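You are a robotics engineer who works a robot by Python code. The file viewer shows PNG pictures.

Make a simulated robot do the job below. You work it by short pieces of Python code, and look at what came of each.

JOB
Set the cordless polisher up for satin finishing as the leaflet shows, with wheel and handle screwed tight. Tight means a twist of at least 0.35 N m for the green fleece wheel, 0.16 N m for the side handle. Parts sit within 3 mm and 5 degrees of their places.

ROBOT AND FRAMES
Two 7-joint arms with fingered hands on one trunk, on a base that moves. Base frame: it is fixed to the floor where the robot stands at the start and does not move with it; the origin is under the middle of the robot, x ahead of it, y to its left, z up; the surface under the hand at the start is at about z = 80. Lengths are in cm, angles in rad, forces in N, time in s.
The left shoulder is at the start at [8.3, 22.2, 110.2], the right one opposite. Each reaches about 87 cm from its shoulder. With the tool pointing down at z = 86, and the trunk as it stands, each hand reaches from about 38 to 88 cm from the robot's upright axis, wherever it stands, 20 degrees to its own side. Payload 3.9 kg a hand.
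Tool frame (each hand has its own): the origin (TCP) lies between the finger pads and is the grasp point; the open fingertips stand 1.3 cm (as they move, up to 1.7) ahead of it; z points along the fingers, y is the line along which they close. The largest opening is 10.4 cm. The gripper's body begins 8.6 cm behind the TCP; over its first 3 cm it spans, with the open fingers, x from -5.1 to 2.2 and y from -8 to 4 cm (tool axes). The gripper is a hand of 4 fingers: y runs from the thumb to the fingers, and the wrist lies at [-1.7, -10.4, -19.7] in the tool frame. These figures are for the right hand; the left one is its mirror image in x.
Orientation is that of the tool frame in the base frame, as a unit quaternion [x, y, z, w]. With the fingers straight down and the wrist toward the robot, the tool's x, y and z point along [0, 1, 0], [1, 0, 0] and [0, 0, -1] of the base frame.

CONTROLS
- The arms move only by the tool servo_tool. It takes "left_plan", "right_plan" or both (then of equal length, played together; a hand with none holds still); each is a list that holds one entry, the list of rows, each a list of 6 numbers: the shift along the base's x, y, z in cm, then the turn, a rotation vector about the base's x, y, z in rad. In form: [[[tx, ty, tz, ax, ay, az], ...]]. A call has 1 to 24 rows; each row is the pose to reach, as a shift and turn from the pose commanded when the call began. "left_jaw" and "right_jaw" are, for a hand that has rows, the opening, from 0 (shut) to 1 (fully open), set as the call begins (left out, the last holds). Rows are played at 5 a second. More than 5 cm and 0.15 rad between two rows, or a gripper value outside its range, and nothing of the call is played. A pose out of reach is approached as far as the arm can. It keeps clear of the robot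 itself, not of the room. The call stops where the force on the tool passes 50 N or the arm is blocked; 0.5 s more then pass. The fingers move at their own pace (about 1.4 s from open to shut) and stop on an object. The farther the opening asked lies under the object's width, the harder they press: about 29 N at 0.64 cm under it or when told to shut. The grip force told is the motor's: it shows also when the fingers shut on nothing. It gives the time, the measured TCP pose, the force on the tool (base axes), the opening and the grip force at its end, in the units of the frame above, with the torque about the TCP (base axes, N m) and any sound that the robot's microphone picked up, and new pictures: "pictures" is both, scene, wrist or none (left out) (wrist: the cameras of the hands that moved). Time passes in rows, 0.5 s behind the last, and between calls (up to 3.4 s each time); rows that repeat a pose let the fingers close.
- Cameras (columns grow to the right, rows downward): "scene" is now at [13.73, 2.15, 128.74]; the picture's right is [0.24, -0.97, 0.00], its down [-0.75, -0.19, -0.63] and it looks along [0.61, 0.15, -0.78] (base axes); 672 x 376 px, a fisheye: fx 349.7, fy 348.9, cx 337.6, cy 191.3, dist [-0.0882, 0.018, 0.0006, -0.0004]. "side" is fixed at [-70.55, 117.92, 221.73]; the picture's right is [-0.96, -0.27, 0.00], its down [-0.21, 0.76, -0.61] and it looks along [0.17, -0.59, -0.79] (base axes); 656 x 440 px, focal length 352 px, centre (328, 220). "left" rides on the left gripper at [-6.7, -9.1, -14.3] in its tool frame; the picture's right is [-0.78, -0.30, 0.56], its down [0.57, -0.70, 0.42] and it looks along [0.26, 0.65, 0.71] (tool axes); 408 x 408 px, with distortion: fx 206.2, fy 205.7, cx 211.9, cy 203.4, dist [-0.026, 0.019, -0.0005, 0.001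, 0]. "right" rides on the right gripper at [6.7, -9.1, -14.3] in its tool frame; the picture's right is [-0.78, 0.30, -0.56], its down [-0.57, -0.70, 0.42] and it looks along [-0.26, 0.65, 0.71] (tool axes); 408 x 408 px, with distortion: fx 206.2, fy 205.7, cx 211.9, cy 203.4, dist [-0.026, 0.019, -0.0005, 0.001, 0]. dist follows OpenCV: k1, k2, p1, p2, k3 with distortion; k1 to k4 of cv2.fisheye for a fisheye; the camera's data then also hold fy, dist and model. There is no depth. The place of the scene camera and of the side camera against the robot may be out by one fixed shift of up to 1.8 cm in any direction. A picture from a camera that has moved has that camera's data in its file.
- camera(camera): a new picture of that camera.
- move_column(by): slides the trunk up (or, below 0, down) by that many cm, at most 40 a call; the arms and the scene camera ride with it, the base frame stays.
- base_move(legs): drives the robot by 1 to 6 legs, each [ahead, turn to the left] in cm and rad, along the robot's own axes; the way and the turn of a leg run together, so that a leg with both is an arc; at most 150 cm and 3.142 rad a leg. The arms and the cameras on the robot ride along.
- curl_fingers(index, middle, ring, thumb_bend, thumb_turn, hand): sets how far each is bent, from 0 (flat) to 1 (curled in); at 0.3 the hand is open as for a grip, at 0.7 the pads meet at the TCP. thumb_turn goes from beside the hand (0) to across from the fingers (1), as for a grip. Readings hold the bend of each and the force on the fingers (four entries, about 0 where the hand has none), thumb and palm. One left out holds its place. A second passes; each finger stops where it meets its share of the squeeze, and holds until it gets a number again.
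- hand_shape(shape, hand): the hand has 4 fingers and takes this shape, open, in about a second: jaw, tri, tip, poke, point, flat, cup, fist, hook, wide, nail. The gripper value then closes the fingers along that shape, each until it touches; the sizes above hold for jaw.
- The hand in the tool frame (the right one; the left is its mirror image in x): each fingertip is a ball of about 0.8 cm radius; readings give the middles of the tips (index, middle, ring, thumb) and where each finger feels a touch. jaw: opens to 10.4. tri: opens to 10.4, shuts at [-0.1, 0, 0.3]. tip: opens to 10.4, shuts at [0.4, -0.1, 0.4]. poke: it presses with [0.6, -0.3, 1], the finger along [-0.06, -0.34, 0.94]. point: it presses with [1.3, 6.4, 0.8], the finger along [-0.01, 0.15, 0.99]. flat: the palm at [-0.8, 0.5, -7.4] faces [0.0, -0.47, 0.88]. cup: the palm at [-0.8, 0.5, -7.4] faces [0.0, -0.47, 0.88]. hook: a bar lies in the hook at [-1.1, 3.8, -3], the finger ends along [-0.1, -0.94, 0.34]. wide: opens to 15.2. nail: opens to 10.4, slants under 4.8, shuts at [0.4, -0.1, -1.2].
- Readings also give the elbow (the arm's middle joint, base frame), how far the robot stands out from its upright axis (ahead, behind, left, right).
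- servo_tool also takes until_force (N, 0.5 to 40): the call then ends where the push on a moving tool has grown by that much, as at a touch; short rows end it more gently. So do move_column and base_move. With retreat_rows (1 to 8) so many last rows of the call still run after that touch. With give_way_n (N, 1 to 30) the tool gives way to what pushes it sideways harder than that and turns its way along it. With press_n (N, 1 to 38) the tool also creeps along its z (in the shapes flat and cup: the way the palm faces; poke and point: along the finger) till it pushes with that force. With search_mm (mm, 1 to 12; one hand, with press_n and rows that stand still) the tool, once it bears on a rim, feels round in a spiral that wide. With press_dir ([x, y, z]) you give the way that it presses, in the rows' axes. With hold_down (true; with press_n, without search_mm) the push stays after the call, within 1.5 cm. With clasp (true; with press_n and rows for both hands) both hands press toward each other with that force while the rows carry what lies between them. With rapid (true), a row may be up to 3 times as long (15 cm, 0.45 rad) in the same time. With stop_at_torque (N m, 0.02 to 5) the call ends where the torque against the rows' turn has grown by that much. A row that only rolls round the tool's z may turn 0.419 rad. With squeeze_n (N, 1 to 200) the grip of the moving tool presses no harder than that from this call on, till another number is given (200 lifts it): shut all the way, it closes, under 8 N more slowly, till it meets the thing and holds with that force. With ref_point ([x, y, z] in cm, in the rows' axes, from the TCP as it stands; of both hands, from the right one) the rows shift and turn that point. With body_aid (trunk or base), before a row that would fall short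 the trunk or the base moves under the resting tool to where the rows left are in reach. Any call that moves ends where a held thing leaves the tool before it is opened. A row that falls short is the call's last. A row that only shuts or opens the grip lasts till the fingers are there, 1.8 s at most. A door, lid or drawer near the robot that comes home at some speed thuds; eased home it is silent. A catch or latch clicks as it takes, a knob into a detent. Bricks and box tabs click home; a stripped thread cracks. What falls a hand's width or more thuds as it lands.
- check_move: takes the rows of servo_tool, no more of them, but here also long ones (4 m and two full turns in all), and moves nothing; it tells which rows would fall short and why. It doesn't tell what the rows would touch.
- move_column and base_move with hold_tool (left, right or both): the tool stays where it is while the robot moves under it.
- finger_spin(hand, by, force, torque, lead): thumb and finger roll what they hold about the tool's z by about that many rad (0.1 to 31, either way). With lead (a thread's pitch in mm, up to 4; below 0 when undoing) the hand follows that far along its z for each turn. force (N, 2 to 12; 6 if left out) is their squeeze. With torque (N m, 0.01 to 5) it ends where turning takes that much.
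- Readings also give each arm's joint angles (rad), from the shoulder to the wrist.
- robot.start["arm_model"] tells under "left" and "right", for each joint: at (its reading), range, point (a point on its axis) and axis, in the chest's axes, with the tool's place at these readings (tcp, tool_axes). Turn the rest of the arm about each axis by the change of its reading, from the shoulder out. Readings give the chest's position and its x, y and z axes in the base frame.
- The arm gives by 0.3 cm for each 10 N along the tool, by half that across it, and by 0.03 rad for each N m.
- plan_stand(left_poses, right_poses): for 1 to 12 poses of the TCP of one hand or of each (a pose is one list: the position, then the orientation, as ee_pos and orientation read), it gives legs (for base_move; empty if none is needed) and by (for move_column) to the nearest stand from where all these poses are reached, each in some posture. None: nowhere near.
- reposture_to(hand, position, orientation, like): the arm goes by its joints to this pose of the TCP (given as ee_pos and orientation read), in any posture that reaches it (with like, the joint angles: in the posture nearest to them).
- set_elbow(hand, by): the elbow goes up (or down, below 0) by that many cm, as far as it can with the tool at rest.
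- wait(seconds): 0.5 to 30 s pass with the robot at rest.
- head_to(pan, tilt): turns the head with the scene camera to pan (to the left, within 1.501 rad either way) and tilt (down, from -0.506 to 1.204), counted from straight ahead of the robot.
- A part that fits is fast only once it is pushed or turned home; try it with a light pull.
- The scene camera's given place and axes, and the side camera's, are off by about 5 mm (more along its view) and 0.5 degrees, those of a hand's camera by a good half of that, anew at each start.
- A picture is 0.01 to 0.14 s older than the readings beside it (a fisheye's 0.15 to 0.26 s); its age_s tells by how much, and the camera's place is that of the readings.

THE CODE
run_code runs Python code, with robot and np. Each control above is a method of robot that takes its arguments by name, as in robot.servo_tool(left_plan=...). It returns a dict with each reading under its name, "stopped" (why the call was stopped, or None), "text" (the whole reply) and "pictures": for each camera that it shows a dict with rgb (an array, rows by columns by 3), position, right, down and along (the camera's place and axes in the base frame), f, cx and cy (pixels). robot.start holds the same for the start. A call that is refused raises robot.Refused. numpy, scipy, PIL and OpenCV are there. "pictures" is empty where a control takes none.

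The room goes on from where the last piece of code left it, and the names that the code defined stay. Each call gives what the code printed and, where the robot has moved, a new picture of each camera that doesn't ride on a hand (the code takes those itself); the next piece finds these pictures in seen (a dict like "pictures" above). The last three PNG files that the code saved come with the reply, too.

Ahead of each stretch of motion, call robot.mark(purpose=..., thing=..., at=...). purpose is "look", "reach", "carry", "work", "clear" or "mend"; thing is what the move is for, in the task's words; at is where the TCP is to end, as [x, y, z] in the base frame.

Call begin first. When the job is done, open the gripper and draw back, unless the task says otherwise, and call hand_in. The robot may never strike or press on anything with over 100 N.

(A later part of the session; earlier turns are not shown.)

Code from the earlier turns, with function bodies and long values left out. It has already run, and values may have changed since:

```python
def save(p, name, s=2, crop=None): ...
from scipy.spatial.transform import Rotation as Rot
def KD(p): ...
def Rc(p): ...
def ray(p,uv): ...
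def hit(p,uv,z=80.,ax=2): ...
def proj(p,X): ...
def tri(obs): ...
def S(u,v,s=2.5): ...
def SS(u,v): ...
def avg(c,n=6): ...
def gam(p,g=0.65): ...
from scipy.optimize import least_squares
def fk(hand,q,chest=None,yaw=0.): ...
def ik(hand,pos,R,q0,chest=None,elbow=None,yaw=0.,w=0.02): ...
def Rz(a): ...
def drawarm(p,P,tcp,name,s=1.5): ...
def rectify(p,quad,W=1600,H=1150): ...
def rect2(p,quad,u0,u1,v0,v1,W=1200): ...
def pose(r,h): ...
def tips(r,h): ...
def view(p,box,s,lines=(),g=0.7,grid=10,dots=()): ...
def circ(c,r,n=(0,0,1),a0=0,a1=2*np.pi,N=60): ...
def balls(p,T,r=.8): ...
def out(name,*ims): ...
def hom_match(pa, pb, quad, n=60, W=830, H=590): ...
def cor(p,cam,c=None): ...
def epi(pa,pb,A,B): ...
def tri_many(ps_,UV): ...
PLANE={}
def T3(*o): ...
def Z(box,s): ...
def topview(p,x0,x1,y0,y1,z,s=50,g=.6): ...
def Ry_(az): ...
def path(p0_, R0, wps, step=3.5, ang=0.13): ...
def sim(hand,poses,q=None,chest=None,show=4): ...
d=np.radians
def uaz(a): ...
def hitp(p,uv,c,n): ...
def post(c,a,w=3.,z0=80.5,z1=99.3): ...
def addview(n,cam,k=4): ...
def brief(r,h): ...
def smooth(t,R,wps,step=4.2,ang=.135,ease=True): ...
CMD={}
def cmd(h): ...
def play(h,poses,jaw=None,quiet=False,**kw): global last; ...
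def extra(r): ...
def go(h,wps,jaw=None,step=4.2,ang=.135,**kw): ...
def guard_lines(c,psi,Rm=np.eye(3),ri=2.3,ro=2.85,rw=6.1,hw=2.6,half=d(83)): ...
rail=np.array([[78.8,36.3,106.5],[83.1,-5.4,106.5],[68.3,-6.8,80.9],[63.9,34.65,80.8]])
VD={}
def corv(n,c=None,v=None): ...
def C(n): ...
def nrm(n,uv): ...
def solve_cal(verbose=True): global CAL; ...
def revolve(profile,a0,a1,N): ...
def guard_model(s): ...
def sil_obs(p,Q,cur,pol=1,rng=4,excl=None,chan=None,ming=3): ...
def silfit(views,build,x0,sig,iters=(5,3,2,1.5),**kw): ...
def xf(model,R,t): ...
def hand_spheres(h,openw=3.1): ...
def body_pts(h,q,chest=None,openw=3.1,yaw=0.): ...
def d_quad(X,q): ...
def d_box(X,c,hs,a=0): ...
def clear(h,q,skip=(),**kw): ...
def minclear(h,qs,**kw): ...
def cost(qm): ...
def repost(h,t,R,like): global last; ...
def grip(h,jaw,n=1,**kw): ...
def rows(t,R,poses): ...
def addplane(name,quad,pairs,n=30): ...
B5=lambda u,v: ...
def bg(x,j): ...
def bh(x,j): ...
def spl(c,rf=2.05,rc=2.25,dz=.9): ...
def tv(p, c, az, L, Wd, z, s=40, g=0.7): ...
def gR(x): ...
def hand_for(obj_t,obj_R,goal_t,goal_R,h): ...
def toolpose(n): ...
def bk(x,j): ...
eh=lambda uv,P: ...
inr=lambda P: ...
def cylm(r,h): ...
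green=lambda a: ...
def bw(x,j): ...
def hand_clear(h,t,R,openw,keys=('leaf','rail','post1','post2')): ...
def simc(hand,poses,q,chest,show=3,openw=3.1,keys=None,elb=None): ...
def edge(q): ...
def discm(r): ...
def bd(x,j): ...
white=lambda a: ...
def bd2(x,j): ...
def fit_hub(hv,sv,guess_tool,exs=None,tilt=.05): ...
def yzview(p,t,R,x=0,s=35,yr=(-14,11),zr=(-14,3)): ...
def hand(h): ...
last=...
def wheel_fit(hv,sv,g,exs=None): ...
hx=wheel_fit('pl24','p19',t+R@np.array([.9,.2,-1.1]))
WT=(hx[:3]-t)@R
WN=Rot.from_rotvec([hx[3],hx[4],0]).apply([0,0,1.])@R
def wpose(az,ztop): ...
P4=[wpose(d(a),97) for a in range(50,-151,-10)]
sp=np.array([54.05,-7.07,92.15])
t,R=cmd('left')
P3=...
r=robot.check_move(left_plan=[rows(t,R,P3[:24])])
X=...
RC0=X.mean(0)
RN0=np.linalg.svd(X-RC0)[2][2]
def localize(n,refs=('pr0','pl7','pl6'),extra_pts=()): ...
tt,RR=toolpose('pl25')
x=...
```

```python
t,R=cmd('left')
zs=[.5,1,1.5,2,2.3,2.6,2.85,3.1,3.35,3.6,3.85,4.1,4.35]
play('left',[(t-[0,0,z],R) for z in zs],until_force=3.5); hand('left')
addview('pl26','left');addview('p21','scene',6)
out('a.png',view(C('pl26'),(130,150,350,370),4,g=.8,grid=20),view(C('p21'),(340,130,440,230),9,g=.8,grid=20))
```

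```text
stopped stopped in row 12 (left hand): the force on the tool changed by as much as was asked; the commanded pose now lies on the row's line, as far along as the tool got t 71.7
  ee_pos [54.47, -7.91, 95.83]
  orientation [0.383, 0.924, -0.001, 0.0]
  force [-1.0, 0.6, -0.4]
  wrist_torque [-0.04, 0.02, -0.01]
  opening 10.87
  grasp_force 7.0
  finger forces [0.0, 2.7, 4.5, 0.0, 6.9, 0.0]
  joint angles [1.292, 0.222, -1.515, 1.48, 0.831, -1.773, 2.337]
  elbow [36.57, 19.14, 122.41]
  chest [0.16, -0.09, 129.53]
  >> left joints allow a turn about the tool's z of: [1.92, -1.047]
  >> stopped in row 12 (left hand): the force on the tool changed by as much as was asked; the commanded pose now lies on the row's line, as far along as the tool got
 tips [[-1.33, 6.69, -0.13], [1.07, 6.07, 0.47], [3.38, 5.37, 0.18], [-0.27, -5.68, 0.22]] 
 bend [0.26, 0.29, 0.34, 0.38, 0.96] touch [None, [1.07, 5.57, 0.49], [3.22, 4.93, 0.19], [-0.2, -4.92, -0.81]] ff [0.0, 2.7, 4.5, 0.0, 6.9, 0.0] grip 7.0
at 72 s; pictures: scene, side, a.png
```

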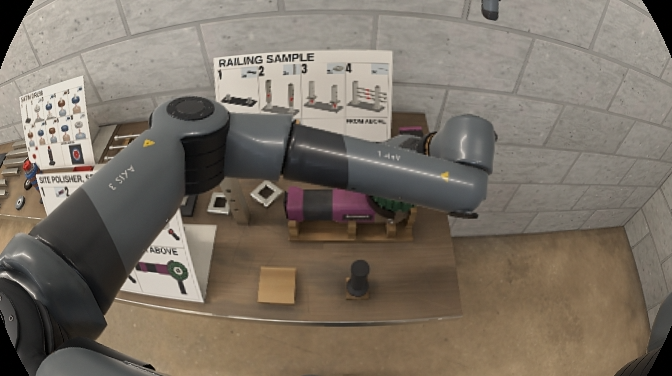

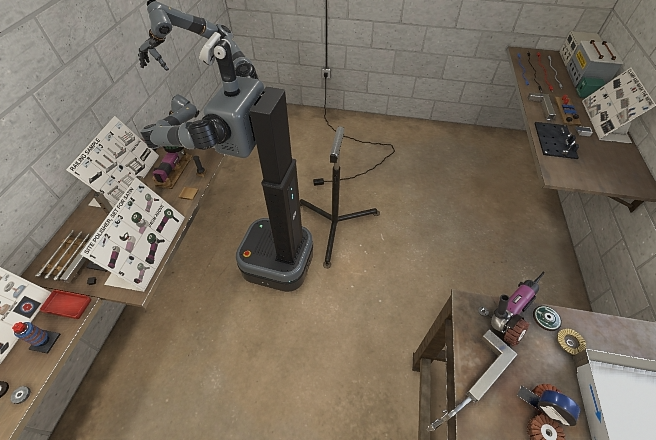

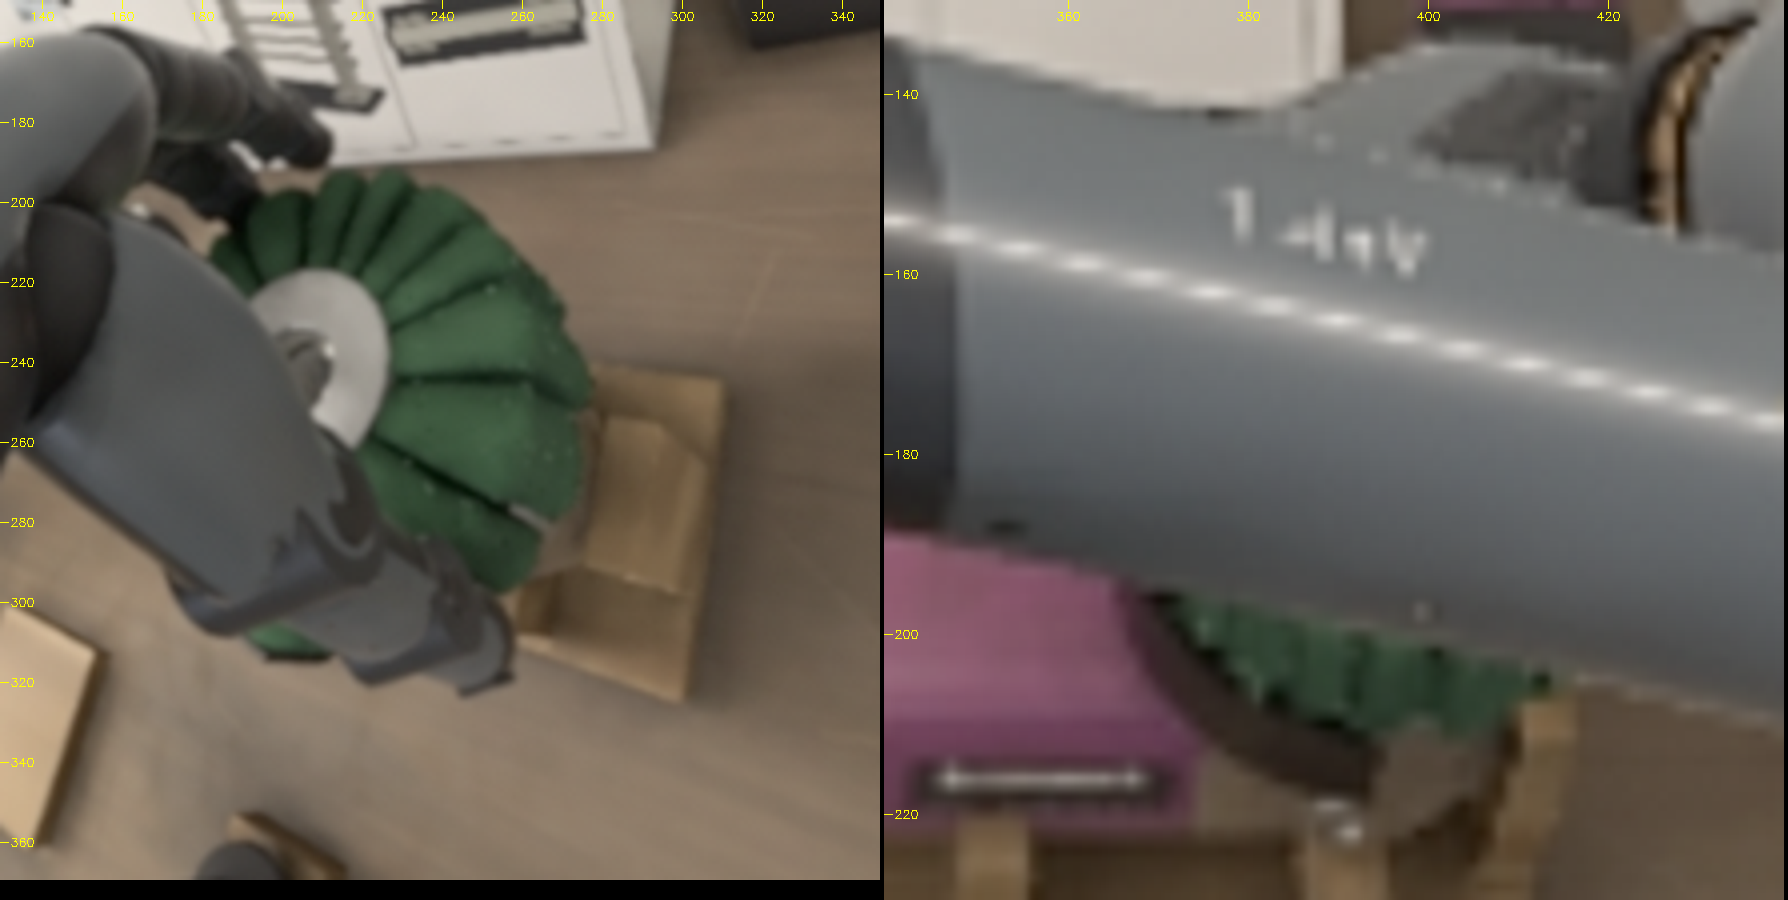

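```python
def turn_rows(ang,step=.14,lead=0.):
    n=int(np.ceil(abs(ang)/step)); return [[0.,0.,float(lead*ang*(k/n)/(2*np.pi)),0.,0.,float(ang*k/n)] for k in range(1,n+1)]
t,R=pose(last,'left'); ref=[float(v) for v in R@np.array([.8,.28,0])]
rw=turn_rows(d(-165))
print(robot.check_move(left_plan=[rows(t,R,[(t+ref-Rz(r_[5])@np.array(ref),Rz(r_[5])@R) for r_ in rw])])['text'])
robot.mark(purpose='work',thing='green fleece wheel',at=[53.4,-6.6,95.7])
last=robot.servo_tool(left_plan=[rw],ref_point=ref,press_n=3,stop_at_torque=.25); CMD.clear()
brief(last,'left'); extra(last); hand('left')
addview('pl27','left');addview('p22','scene',6)
out('a.png',view(C('pl27'),(130,150,350,370),4,g=.8,grid=20),view(C('p22'),(340,130,440,230),9,g=.8,grid=20))
```

```text
every row is in reach
left fingertips at the last pose, as now bent (base frame): [[49.2, -11.6, 95.9], [51.6, -12.3, 95.3], [53.9, -12.9, 95.6], [56.3, -1.4, 95.6]]
stopped None t 76.4
  ee_pos [53.68, -6.53, 95.61]
  orientation [0.966, -0.258, 0.001, 0.001]
  force [0.4, 1.5, 1.7]
  wrist_torque [0.01, 0.02, 0.08]
  opening 10.85
  grasp_force 6.8
  finger forces [0.1, 2.6, 4.3, 0.1, 7.6, 0.0]
  joint angles [1.346, 0.494, -1.403, 1.293, 2.094, -1.082, -1.257]
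  elbow [37.44, 26.09, 126.31]
  chest [0.19, -0.07, 129.54]
  >> left joints allow a turn about the tool's z of: [0.873, -0.698]
 tips [[-1.33, 6.69, -0.13], [1.07, 6.07, 0.47], [3.38, 5.37, 0.18], [-0.41, -5.69, 0.12]] 
 bend [0.26, 0.29, 0.34, 0.38, 0.95] touch [None, [1.02, 5.45, 0.48], [3.22, 4.9, 0.15], [-0.29, -4.95, -0.8]] ff [0.1, 2.6, 4.3, 0.1, 7.6, 0.0] grip 6.8
at 76 s; pictures: scene, side, a.png
```

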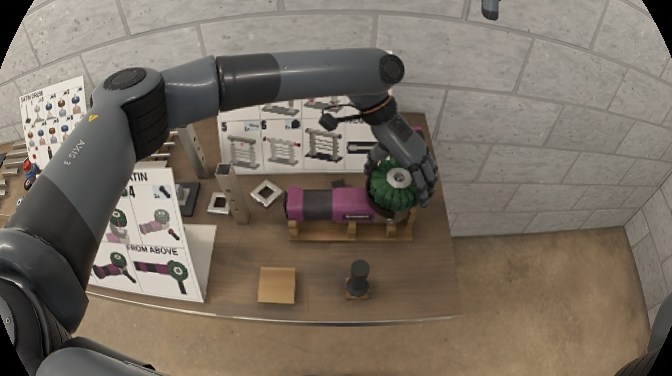

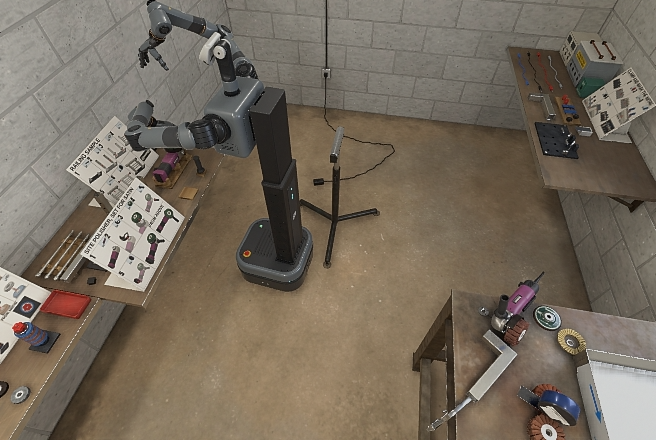

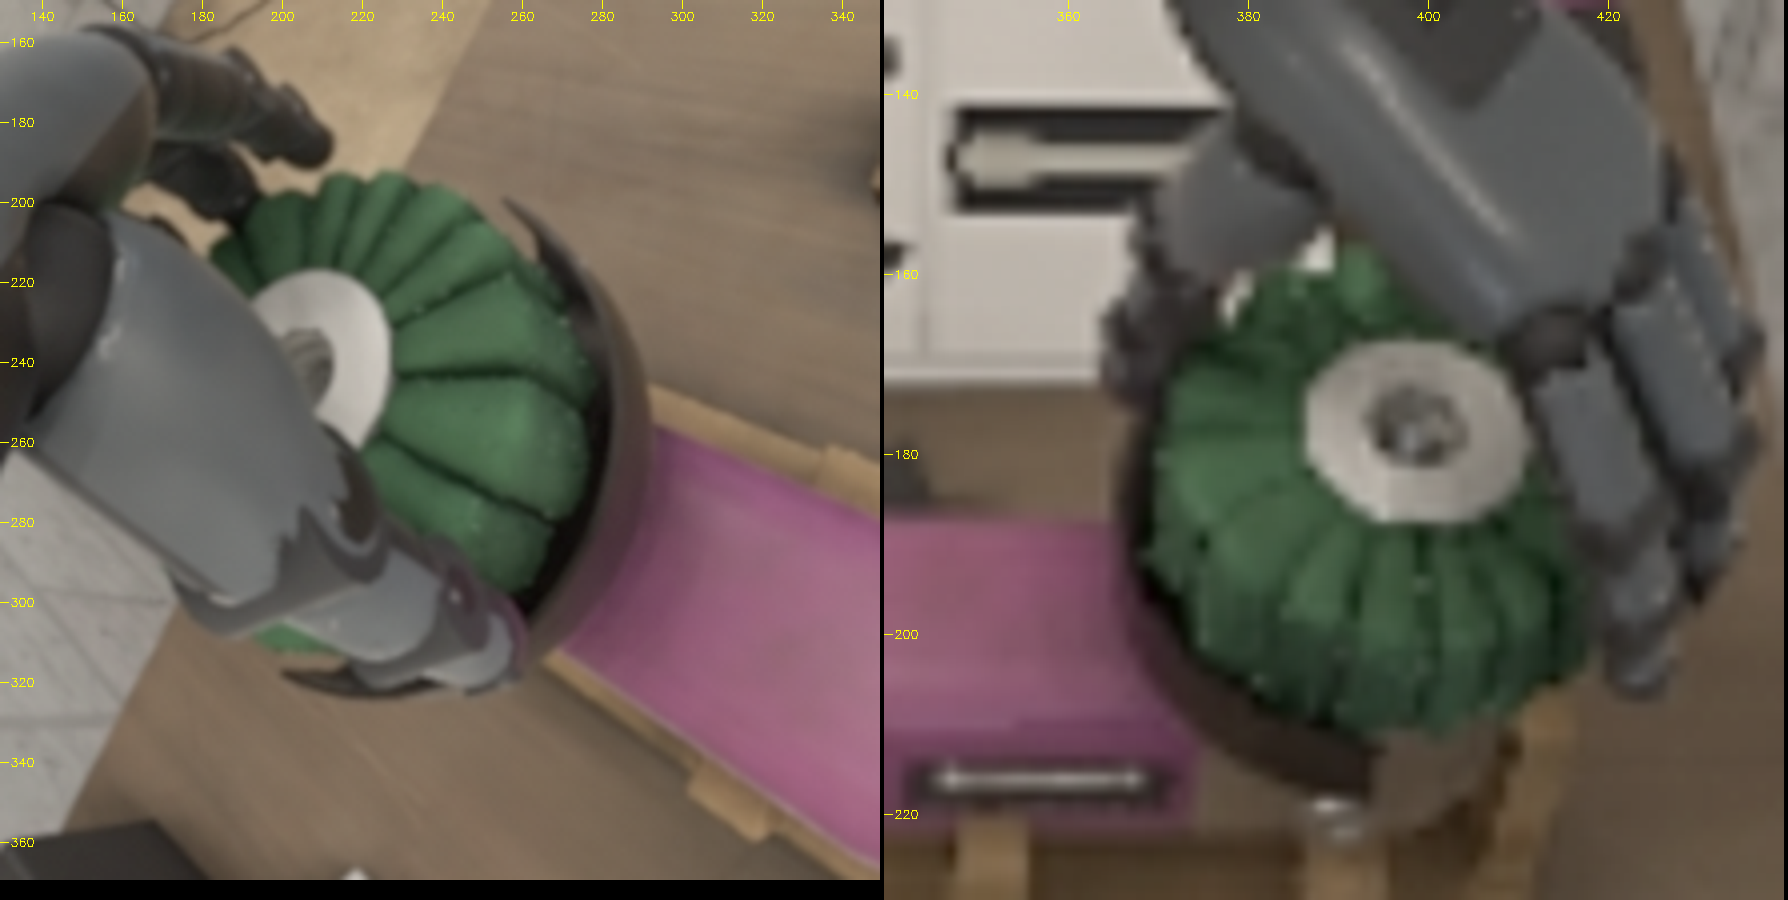

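```python
last=robot.servo_tool(left_plan=[[[0,0,z,0,0,0] for z in (.12,.24,.36,.45,.45,.45)]],until_force=5.5); CMD.clear()
brief(last,'left'); extra(last); hand('left'); print(last.get('left_mean force'))
addview('p23','scene',6)
for n in ['p22','p23']:
    x,O=silfit([C(n)],bd2,[sp[0],sp[1],96.6,0,0],[.01,.3,.4,.01,.01],iters=(3,2,1.5),chan=white,excls=[lambda uv,P:uv[0]>407]); print(n,x)
```

```text
stopped stopped in row 6 (left hand): the force on the tool changed by as much as was asked; the commanded pose now lies on the row's line, as far along as the tool got t 78.1
  ee_pos [53.69, -6.46, 95.94]
  orientation [0.967, -0.257, 0.001, 0.001]
  force [0.3, -0.1, -2.8]
  wrist_torque [-0.04, 0.03, 0.04]
  opening 10.82
  grasp_force 6.8
  finger forces [0.0, 2.6, 4.4, 0.1, 7.0, 0.0]
  joint angles [1.346, 0.496, -1.4, 1.295, 2.091, -1.086, -1.25]
  elbow [37.25, 26.22, 126.16]
  chest [0.24, -0.12, 129.54]
  >> left joints allow a turn about the tool's z of: [0.873, -0.698]
  >> stopped in row 6 (left hand): the force on the tool changed by as much as was asked; the commanded pose now lies on the row's line, as far along as the tool got
 tips [[-1.33, 6.69, -0.13], [1.07, 6.07, 0.47], [3.38, 5.37, 0.18], [-0.41, -5.69, 0.12]] 
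 bend [0.26, 0.29, 0.34, 0.38, 0.95] touch [None, [1.04, 5.46, 0.45], [3.14, 4.82, 0.19], [-0.21, -4.93, -0.72]] ff [0.0, 2.6, 4.4, 0.1, 7.0, 0.0] grip 6.8
[-2.29, -0.03, -6.35]
n [44] med res 0.1
p22 [54.05 -7.   96.82 -0.    0.  ]
n [44] med res 0.1
p23 [54.05 -7.04 96.84 -0.    0.  ]
at 78 s; pictures: scene, side
```

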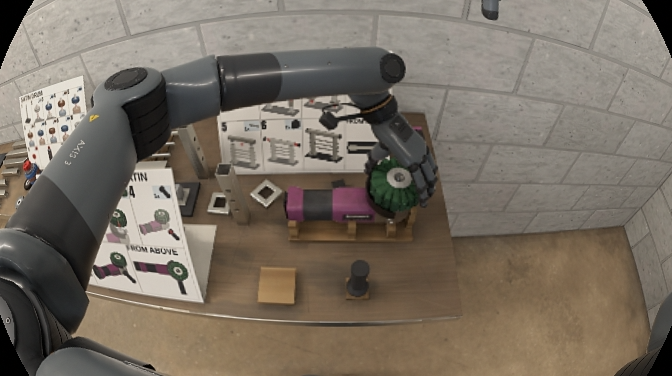

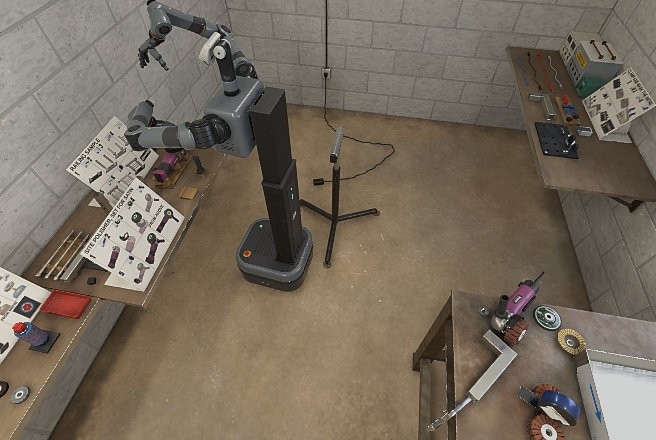

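```python
ax=np.array([54.05,-7.02,95.8])
grip('left',.8); print(last['left_shape']); hand('left')
def heading(h): 
    R=cmd(h)[1]; return np.arctan2(R[1,1],R[0,1])
def swing(a_to,z=95.8,jaw=None,first=0,step=.3,**kw):
    t,R=cmd('left'); a=heading('left'); c=np.array([ax[0],ax[1],z])
    poses=[(t,R)]*first
    if np.linalg.norm(c-t)>.03 or Rot.from_matrix(R@Ry_(a).T).magnitude()>.002:
        n=2 if np.linalg.norm(c-t)>.5 else 1
        poses+=[(t+(c-t)*k/n,Ry_(a+np.sign(a_to-a)*.1*k)) for k in range(1,n+1)]; a=a+np.sign(a_to-a)*.1*n
    n=int(np.ceil(abs(a_to-a)/step))+1; w=np.ones(n); w[0]=.6; w[-1]=.5; u=np.cumsum(w)/w.sum()
    poses+=[(c,Ry_(a+(a_to-a)*k)) for k in u]
    return play('left',poses,jaw,quiet=True,**kw)
def short(h='left'):
    print('t',last['clock'],'pos',last[h+'_ee_pos'],'head %.0f'%np.degrees(np.arctan2(*pose(last,h)[1][[1,0],1])),'F',last[h+'_force'],'T',last[h+'_wrist_torque'],'open',last[h+'_opening'],'ff',last[h+'_finger forces'],'q',last[h+'_joint angles'],last['stopped']); extra(last)
if last['left_shape']=='wide' and max(last['left_finger forces'])<.5:
    swing(d(60)); short()
    if not last['stopped']:
        grip('left',.6,quiet=True,squeeze_n=9); short(); hand('left')
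```

```text
stopped None t 79.6
  ee_pos [53.77, -6.61, 95.79]
  orientation [0.966, -0.259, 0.001, 0.0]
  force [-0.3, 0.0, 0.0]
  wrist_torque [-0.02, 0.01, 0.03]
  opening 12.36
  grasp_force 0.0
  finger forces [0.0, 0.0, 0.0, 0.0, 0.0, 0.0]
  joint angles [1.347, 0.496, -1.4, 1.292, 2.091, -1.087, -1.251]
  elbow [37.39, 26.07, 126.31]
  chest [0.19, -0.11, 129.53]
  >> left joints allow a turn about the tool's z of: [0.873, -0.698]
wide
 tips [[-1.43, 7.16, -0.56], [1.05, 6.86, -0.11], [3.64, 6.86, -0.5], [-0.05, -6.96, -0.33]] 
 bend [0.23, 0.25, 0.25, 0.0, 0.97] touch None ff [0.0, 0.0, 0.0, 0.0, 0.0, 0.0] grip 0.0
t 82.9 pos [54.07, -7.06, 95.7] head 60 F [0.1, 0.1, 0.5] T [-0.01, 0.01, 0.01] open 12.17 ff [0.0, 0.0, 0.0, 0.1, 0.1, 0.1] q [1.306, 0.169, -1.494, 1.395, 0.949, -1.869, 2.541] None
  >> left joints allow a turn about the tool's z of: [2.269, -0.698]
t 84.2 pos [54.08, -7.17, 95.93] head 60 F [0.2, 0.2, 3.9] T [-0.11, 0.04, 0.0] open 12.05 ff [3.2, 2.5, 0.0, 0.1, 7.0, 0.1] q [1.306, 0.173, -1.489, 1.398, 0.951, -1.866, 2.536] None
  >> left joints allow a turn about the tool's z of: [2.269, -0.698]
 tips [[-1.21, 6.1, 0.12], [1.16, 5.79, 0.34], [3.42, 5.3, 0.01], [-0.01, -6.19, -0.01]] 
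 bend [0.3, 0.31, 0.35, 0.03, 0.98] touch [[-1.1, 5.35, -0.73], [0.92, 5.24, 0.35], None, [-0.11, -5.13, -0.69]] ff [3.2, 2.5, 0.0, 0.1, 7.0, 0.1] grip 7.4
at 84 s; pictures: scene, side
```

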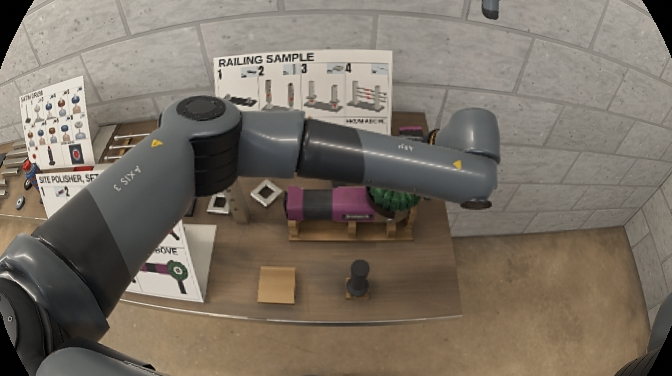

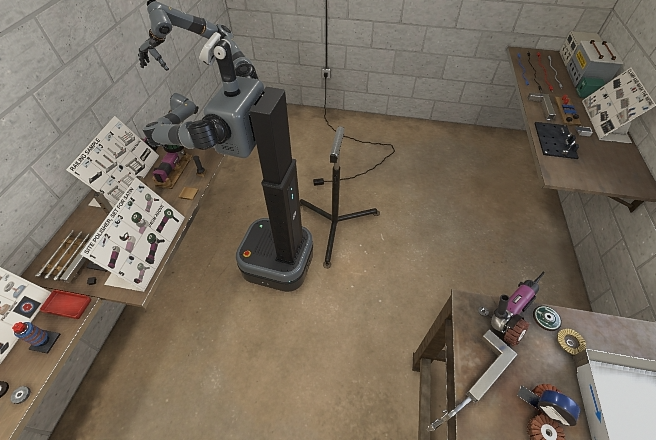

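```python
swing(d(-120),step=.25,stop_at_torque=.22); short(); hand('left')
HZ=[]
def hubz(n):
    addview(n,'scene',4)
    x,O=silfit([C(n)],bd2,[sp[0],sp[1],96.5,0,0],[.01,.3,.5,.01,.01],iters=(4,2,1.5),chan=white,excls=[lambda uv,P:uv[0]>407]); print('hub',x[:3]); HZ.append(x[2])
hubz('ph1')
addview('pl28','left')
out('a.png',view(C('pl28'),(130,150,350,370),4,g=.8,grid=20),view(C('ph1'),(340,130,440,230),9,g=.8,grid=20))
```

```text
t 87.8 pos [54.14, -7.09, 95.74] head -120 F [2.4, -4.5, 2.1] T [0.05, 0.01, 0.06] open 10.35 ff [5.2, 5.6, 0.1, 0.0, 7.9, 0.0] q [1.834, 0.26, -2.536, 1.133, 0.405, 0.941, 0.979] None
  >> left joints allow a turn about the tool's z of: [0.698, -3.84]
 tips [[-1.22, 5.98, 0.23], [1.1, 5.88, 0.44], [3.42, 5.3, 0.01], [0.01, -5.97, 0.09]] 
 bend [0.31, 0.31, 0.35, 0.31, 0.98] touch [[-1.03, 5.33, -0.67], [0.92, 5.31, 0.43], None, [-0.16, -5.09, -0.54]] ff [5.2, 5.6, 0.1, 0.0, 7.9, 0.0] grip 9.1
n [45] med res 0.2
hub [54.05 -6.96 96.49]
at 88 s; pictures: scene, side, a.png
```

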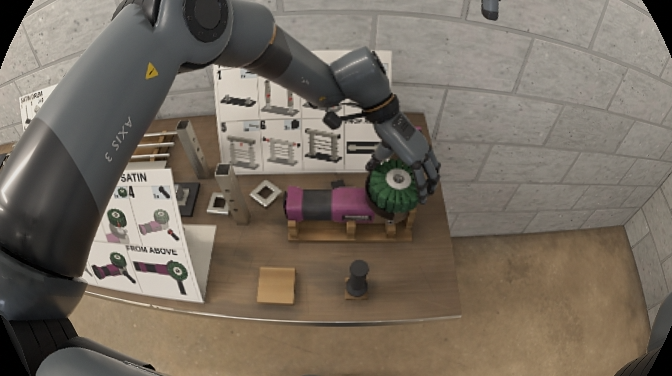

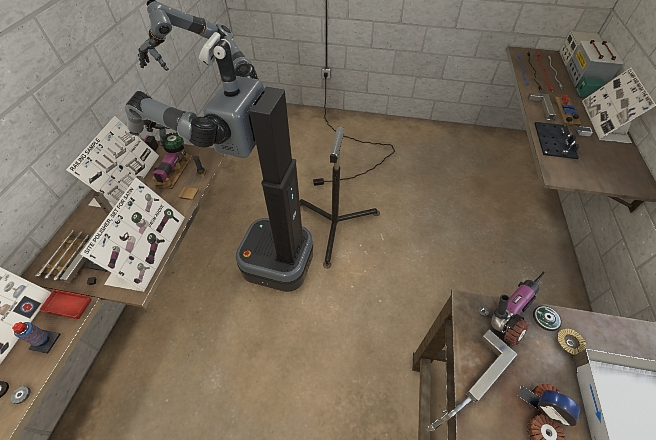

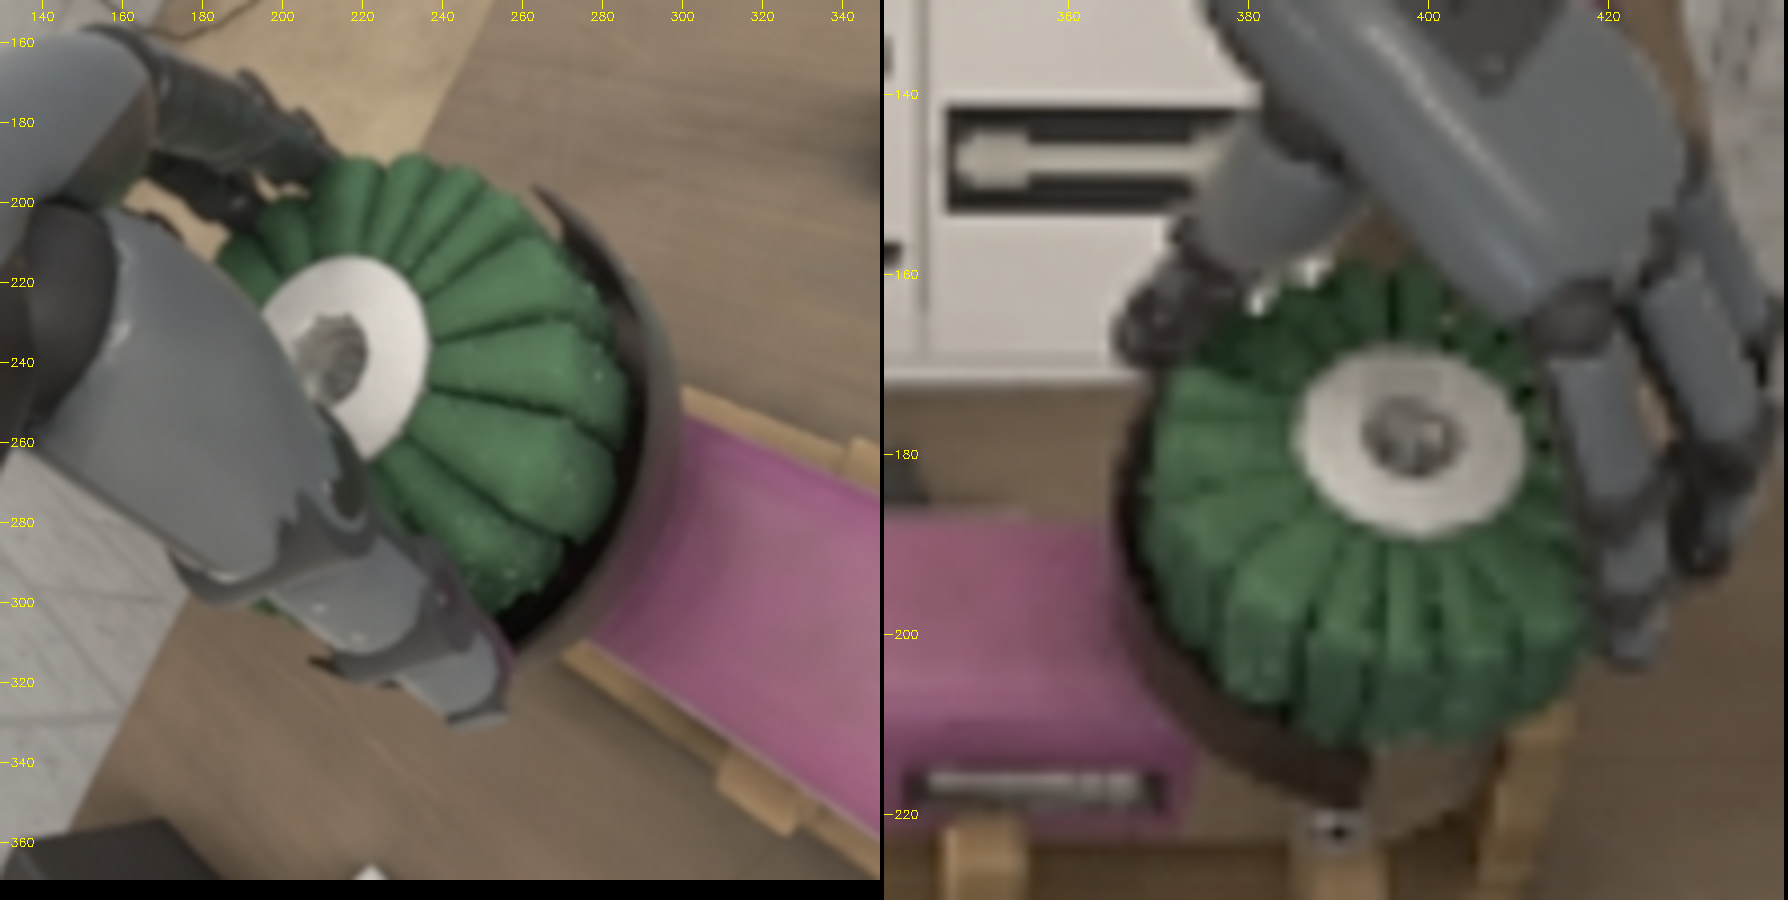

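```python
def stroke(z,a0=60,a1=-120,tq=.22,sq=9):
    grip('left',.8,quiet=True)
    swing(d(a0),z=z); short()
    if last['stopped'] or 'out of reach' in last['text']: return False
    grip('left',.6,quiet=True,squeeze_n=sq); print('  touch',last.get('left_touch'),last['left_finger forces'],last['left_ee_pos'])
    swing(d(a1),z=z,step=.25,stop_at_torque=tq); short(); print('  touch',last.get('left_touch'))
    return not(last['stopped'] or 'out of reach' in last['text'])
for k in range(2):
    ok=stroke(95.7); hubz('ph2')
    if not ok: break
addview('pl28','left')
out('a.png',view(C('pl28'),(130,150,350,370),4,g=.8,grid=20),view(C('ph2'),(340,130,440,230),9,g=.8,grid=20))
```

```text
t 93.2 pos [54.11, -7.14, 95.66] head 60 F [0.0, -0.6, 0.8] T [-0.01, -0.03, -0.02] open 12.26 ff [0.0, 0.0, 0.0, 0.0, 0.0, 0.1] q [1.536, 0.18, -1.719, 1.414, 1.243, -1.681, 2.635] None
  >> left joints allow a turn about the tool's z of: [3.84, -0.698]
  touch [[-1.09, 4.75, -0.9], [0.97, 5.09, 0.42], None, [-0.05, -5.37, -0.61]] [7.8, 3.0, 0.0, 0.1, 9.7, 0.0] [54.08, -6.95, 95.78]
t 97.8 pos [53.91, -7.24, 95.71] head -120 F [-1.6, -4.2, 2.0] T [-0.18, 0.15, 0.05] open 9.47 ff [11.4, 4.0, 0.1, 0.0, 8.1, 0.0] q [1.738, 0.339, -2.356, 1.084, 0.148, 0.942, 1.105] None
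  >> left joints allow a turn about the tool's z of: [0.698, -4.014]
  touch [[-1.09, 4.89, -0.77], [0.87, 5.24, 0.38], None, [0.01, -5.47, -0.62]]
n [44] med res 0.2
hub [54.05 -7.12 96.33]
t 103.4 pos [54.04, -7.01, 95.65] head 60 F [0.5, 0.2, -0.1] T [0.0, 0.0, 0.0] open 12.16 ff [0.1, 0.1, 0.0, 0.1, 0.1, 0.0] q [1.784, 0.127, -1.944, 1.426, 1.538, -1.471, 2.683] None
  >> left joints allow a turn about the tool's z of: [3.84, -0.873]
  touch [[-1.07, 5.28, -0.74], None, None, [-0.04, -5.29, -0.66]] [3.9, 0.3, 0.0, 0.1, 7.5, 0.1] [53.93, -7.1, 95.7]
t 107.7 pos [54.0, -7.03, 95.66] head -120 F [-0.5, -2.4, -0.2] T [-0.01, -0.02, 0.12] open 9.63 ff [7.1, 2.3, 0.0, 0.0, 6.6, 0.0] q [1.682, 0.38, -2.255, 1.065, 0.0, 0.941, 1.175] None
  >> left joints allow a turn about the tool's z of: [0.698, -3.84]
  touch [[-1.13, 5.33, -0.56], [1.01, 5.35, 0.37], None, [0.12, -5.17, -0.45]]
n [44] med res 0.15
hub [54.05 -7.16 96.36]
at 108 s; pictures: scene, side, a.png
```

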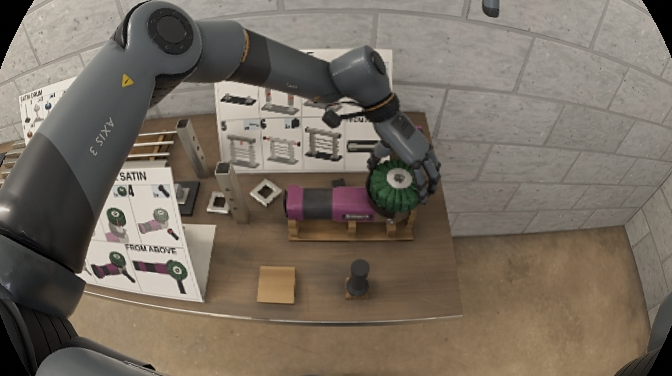

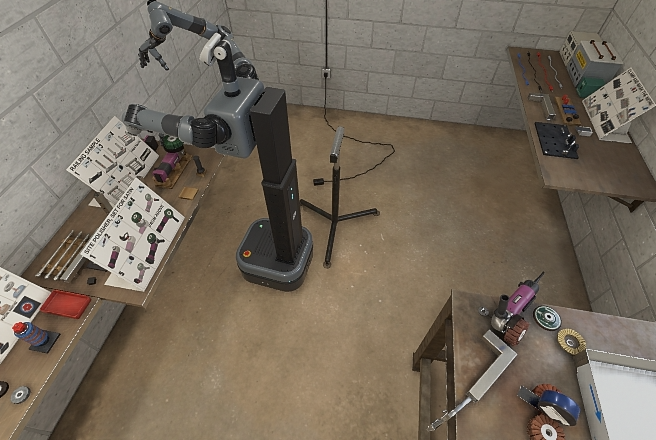

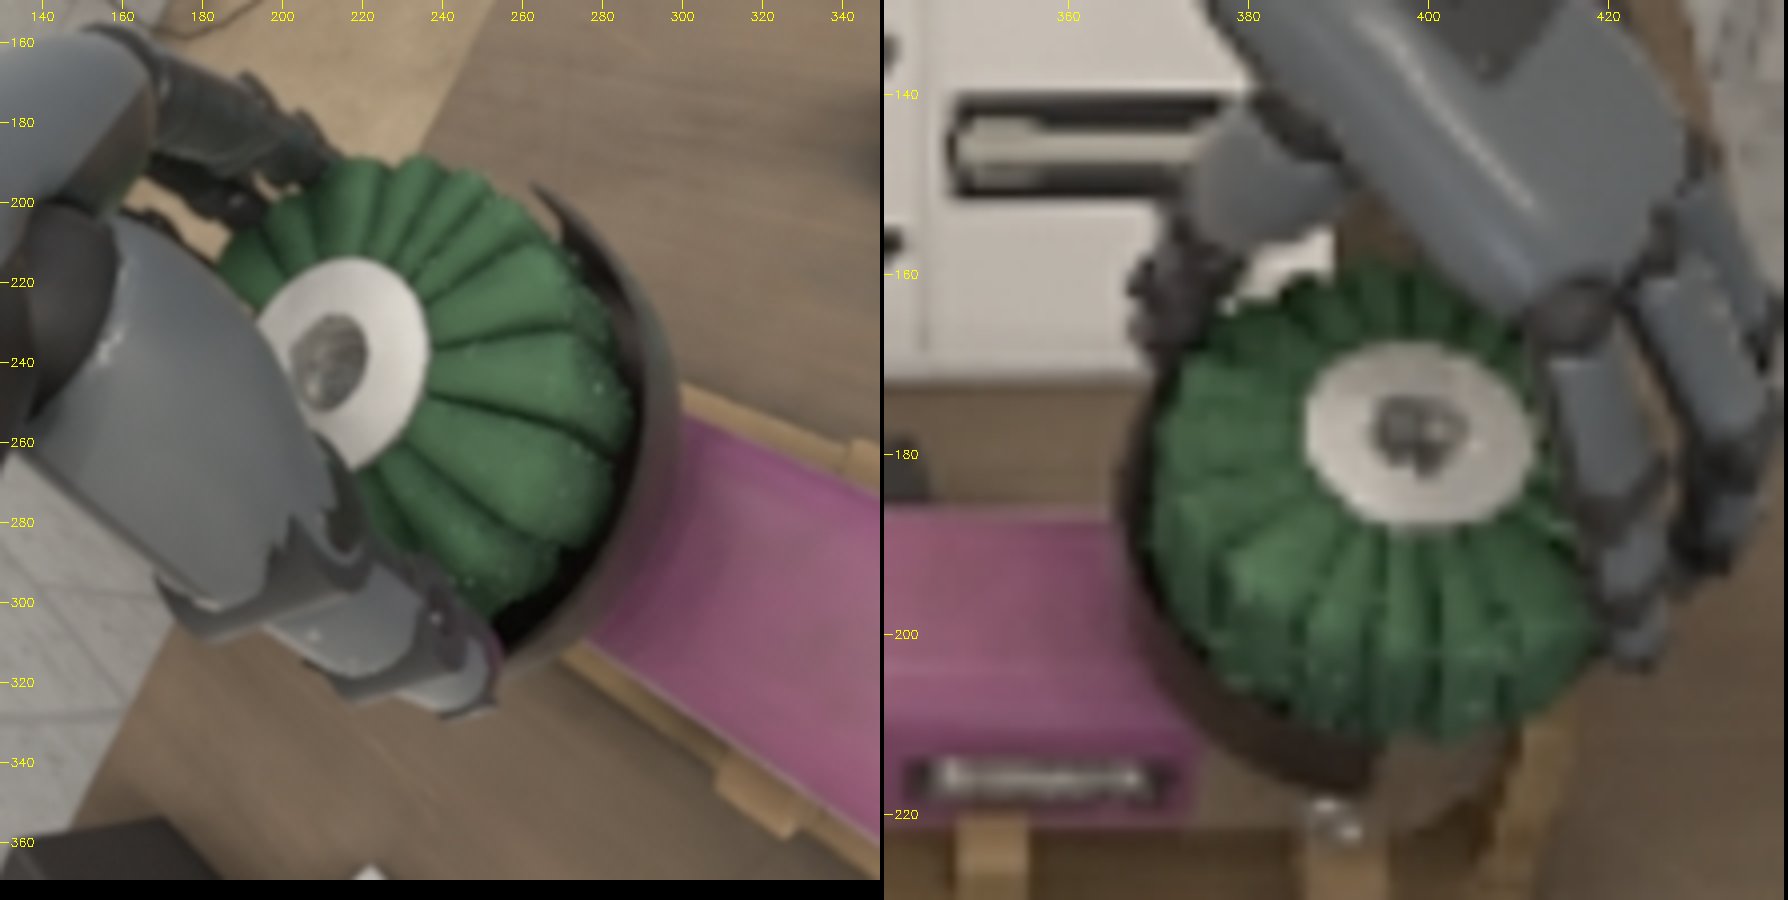

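```python
for k in range(2):
    ok=stroke(95.6); hubz('ph2')
    if not ok: break
addview('pl28','left')
out('a.png',view(C('pl28'),(130,150,350,370),4,g=.8,grid=20),view(C('ph2'),(340,130,440,230),9,g=.8,grid=20))
```

```text
t 112.5 pos [54.09, -7.1, 95.65] head 60 F [-0.1, 1.0, -0.5] T [-0.03, 0.0, -0.01] open 12.16 ff [0.0, 0.0, 0.1, 0.1, 0.0, 0.0] q [1.758, 0.131, -1.923, 1.426, 1.501, -1.491, 2.69] None
  >> left joints allow a turn about the tool's z of: [3.84, -0.698]
  touch [[-1.15, 5.19, -0.51], [0.95, 5.23, 0.39], None, [-0.17, -5.22, -0.49]] [4.2, 2.8, 0.0, 0.1, 8.2, 0.0] [54.2, -7.28, 95.72]
t 117.0 pos [53.84, -7.09, 95.47] head -120 F [3.1, -2.5, 1.2] T [-0.01, -0.02, 0.09] open 10.5 ff [5.1, 4.3, 0.1, 0.0, 8.5, 0.0] q [1.676, 0.387, -2.243, 1.072, -0.014, 0.935, 1.173] None
  >> left joints allow a turn about the tool's z of: [0.698, -3.84]
  touch [[-1.14, 5.19, -0.48], [1.0, 5.37, 0.42], None, [0.05, -5.18, -0.54]]
n [44] med res 0.11
hub [54.05 -7.16 96.19]
t 121.2 pos [54.11, -7.06, 95.64] head 60 F [-0.1, 0.1, 0.1] T [-0.01, -0.01, 0.0] open 12.22 ff [0.0, 0.0, 0.1, 0.0, 0.0, 0.1] q [1.778, 0.133, -1.934, 1.435, 1.522, -1.477, 2.688] None
  >> left joints allow a turn about the tool's z of: [3.84, -0.698]
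  touch [[-1.11, 5.15, -0.49], [1.07, 5.19, 0.38], None, [0.01, -5.28, -0.52]] [6.2, 5.3, 0.1, 0.1, 11.7, 0.0] [54.13, -7.1, 95.67]
t 126.0 pos [54.11, -7.06, 95.63] head -119 F [1.1, 0.2, 0.1] T [0.02, -0.03, 0.1] open 10.39 ff [5.4, 6.0, 0.2, 0.0, 11.4, 0.0] q [1.703, 0.375, -2.278, 1.087, 0.033, 0.92, 1.185] stopped in row 14 (left hand): the torque grew by the amount asked; the commanded pose is now the measured one
  >> left joints allow a turn about the tool's z of: [0.698, -3.84]
  >> stopped in row 14 (left hand): the torque grew by the amount asked; the commanded pose is now the measured one
  touch [[-1.15, 5.19, -0.54], [1.02, 5.16, 0.44], None, [-0.06, -5.28, -0.39]]
n [44] med res 0.19
hub [54.05 -7.04 96.21]
at 126 s; pictures: scene, side, a.png
```

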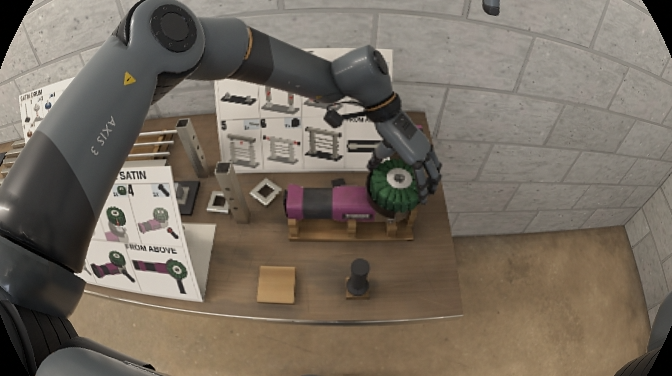

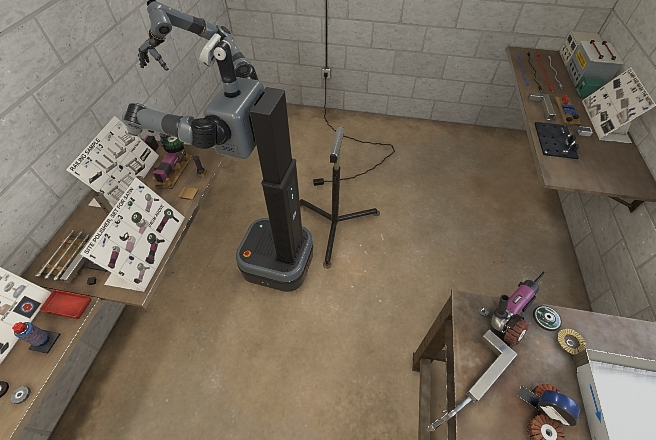

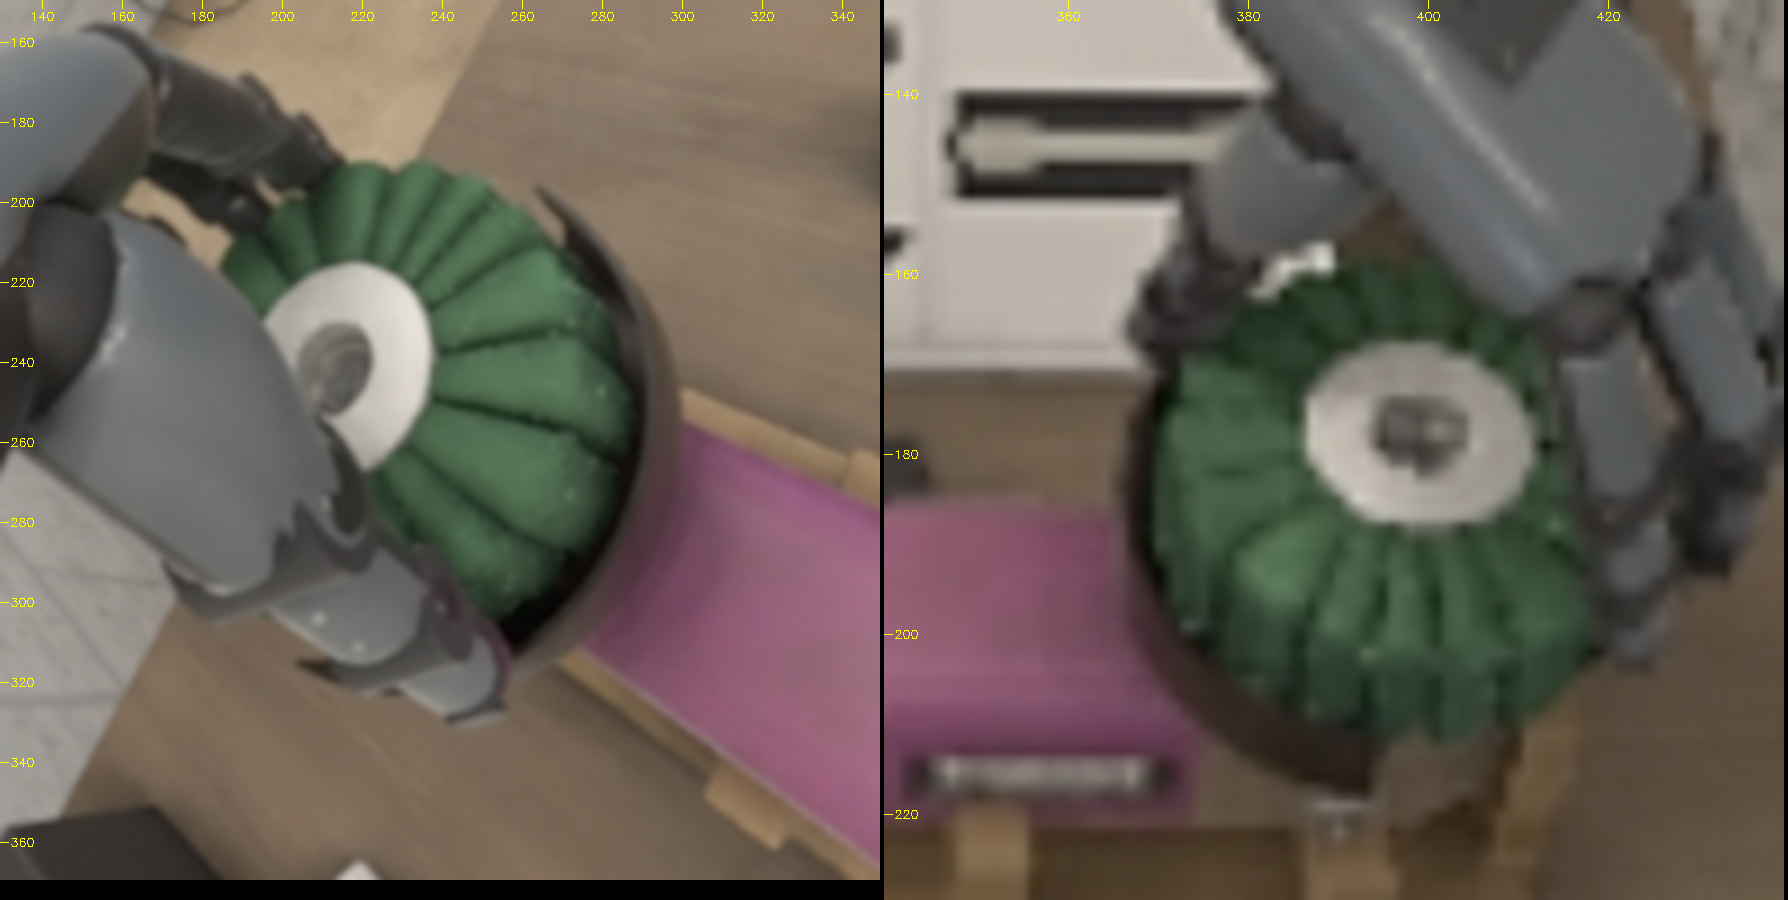

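```python
grip('left',.6,n=2,quiet=True,squeeze_n=16); short(); print(last.get('left_touch'))
last=robot.servo_tool(left_plan=[[[0,0,0,0,0,-.035*k] for k in range(1,16)]],stop_at_torque=.42); CMD.clear(); short(); hand('left')
addview('pl29','left')
out('a.png',view(C('pl28'),(130,150,350,370),4,g=.8,grid=20),view(C('pl29'),(130,150,350,370),4,g=.8,grid=20))
```

```text
t 126.7 pos [53.96, -7.04, 95.68] head -119 F [0.6, 1.1, 0.7] T [0.02, 0.04, 0.16] open 10.03 ff [11.2, 7.9, 0.3, 0.0, 17.4, 0.1] q [1.705, 0.375, -2.278, 1.086, 0.033, 0.922, 1.187] None
  >> left joints allow a turn about the tool's z of: [0.698, -3.84]
[[-1.09, 5.15, -0.4], [1.01, 5.14, 0.41], None, [-0.05, -5.28, -0.29]]
t 129.7 pos [54.06, -7.18, 95.8] head -128 F [-1.4, 0.1, 1.5] T [-0.03, 0.17, 0.35] open 9.77 ff [14.0, 8.3, 0.2, 0.0, 17.8, 0.1] q [1.648, 0.326, -2.215, 0.939, -0.084, 1.084, 1.138] stopped in row 6 (left hand): the torque grew by the amount asked; the commanded pose is now the measured one
  >> left joints allow a turn about the tool's z of: [0.524, -2.967]
  >> stopped in row 6 (left hand): the torque grew by the amount asked; the commanded pose is now the measured one
 tips [[-1.2, 5.83, 0.3], [1.1, 5.66, 0.36], [3.38, 4.86, -0.03], [0.14, -6.04, 0.15]] 
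 bend [0.29, 0.32, 0.38, 0.14, 0.98] touch [[-1.07, 5.12, -0.29], [0.93, 5.18, 0.39], [2.92, 4.29, 0.0], [-0.07, -5.27, -0.23]] ff [14.0, 8.3, 0.2, 0.0, 17.8, 0.1] grip 16.0
at 130 s; pictures: scene, side, a.png
```

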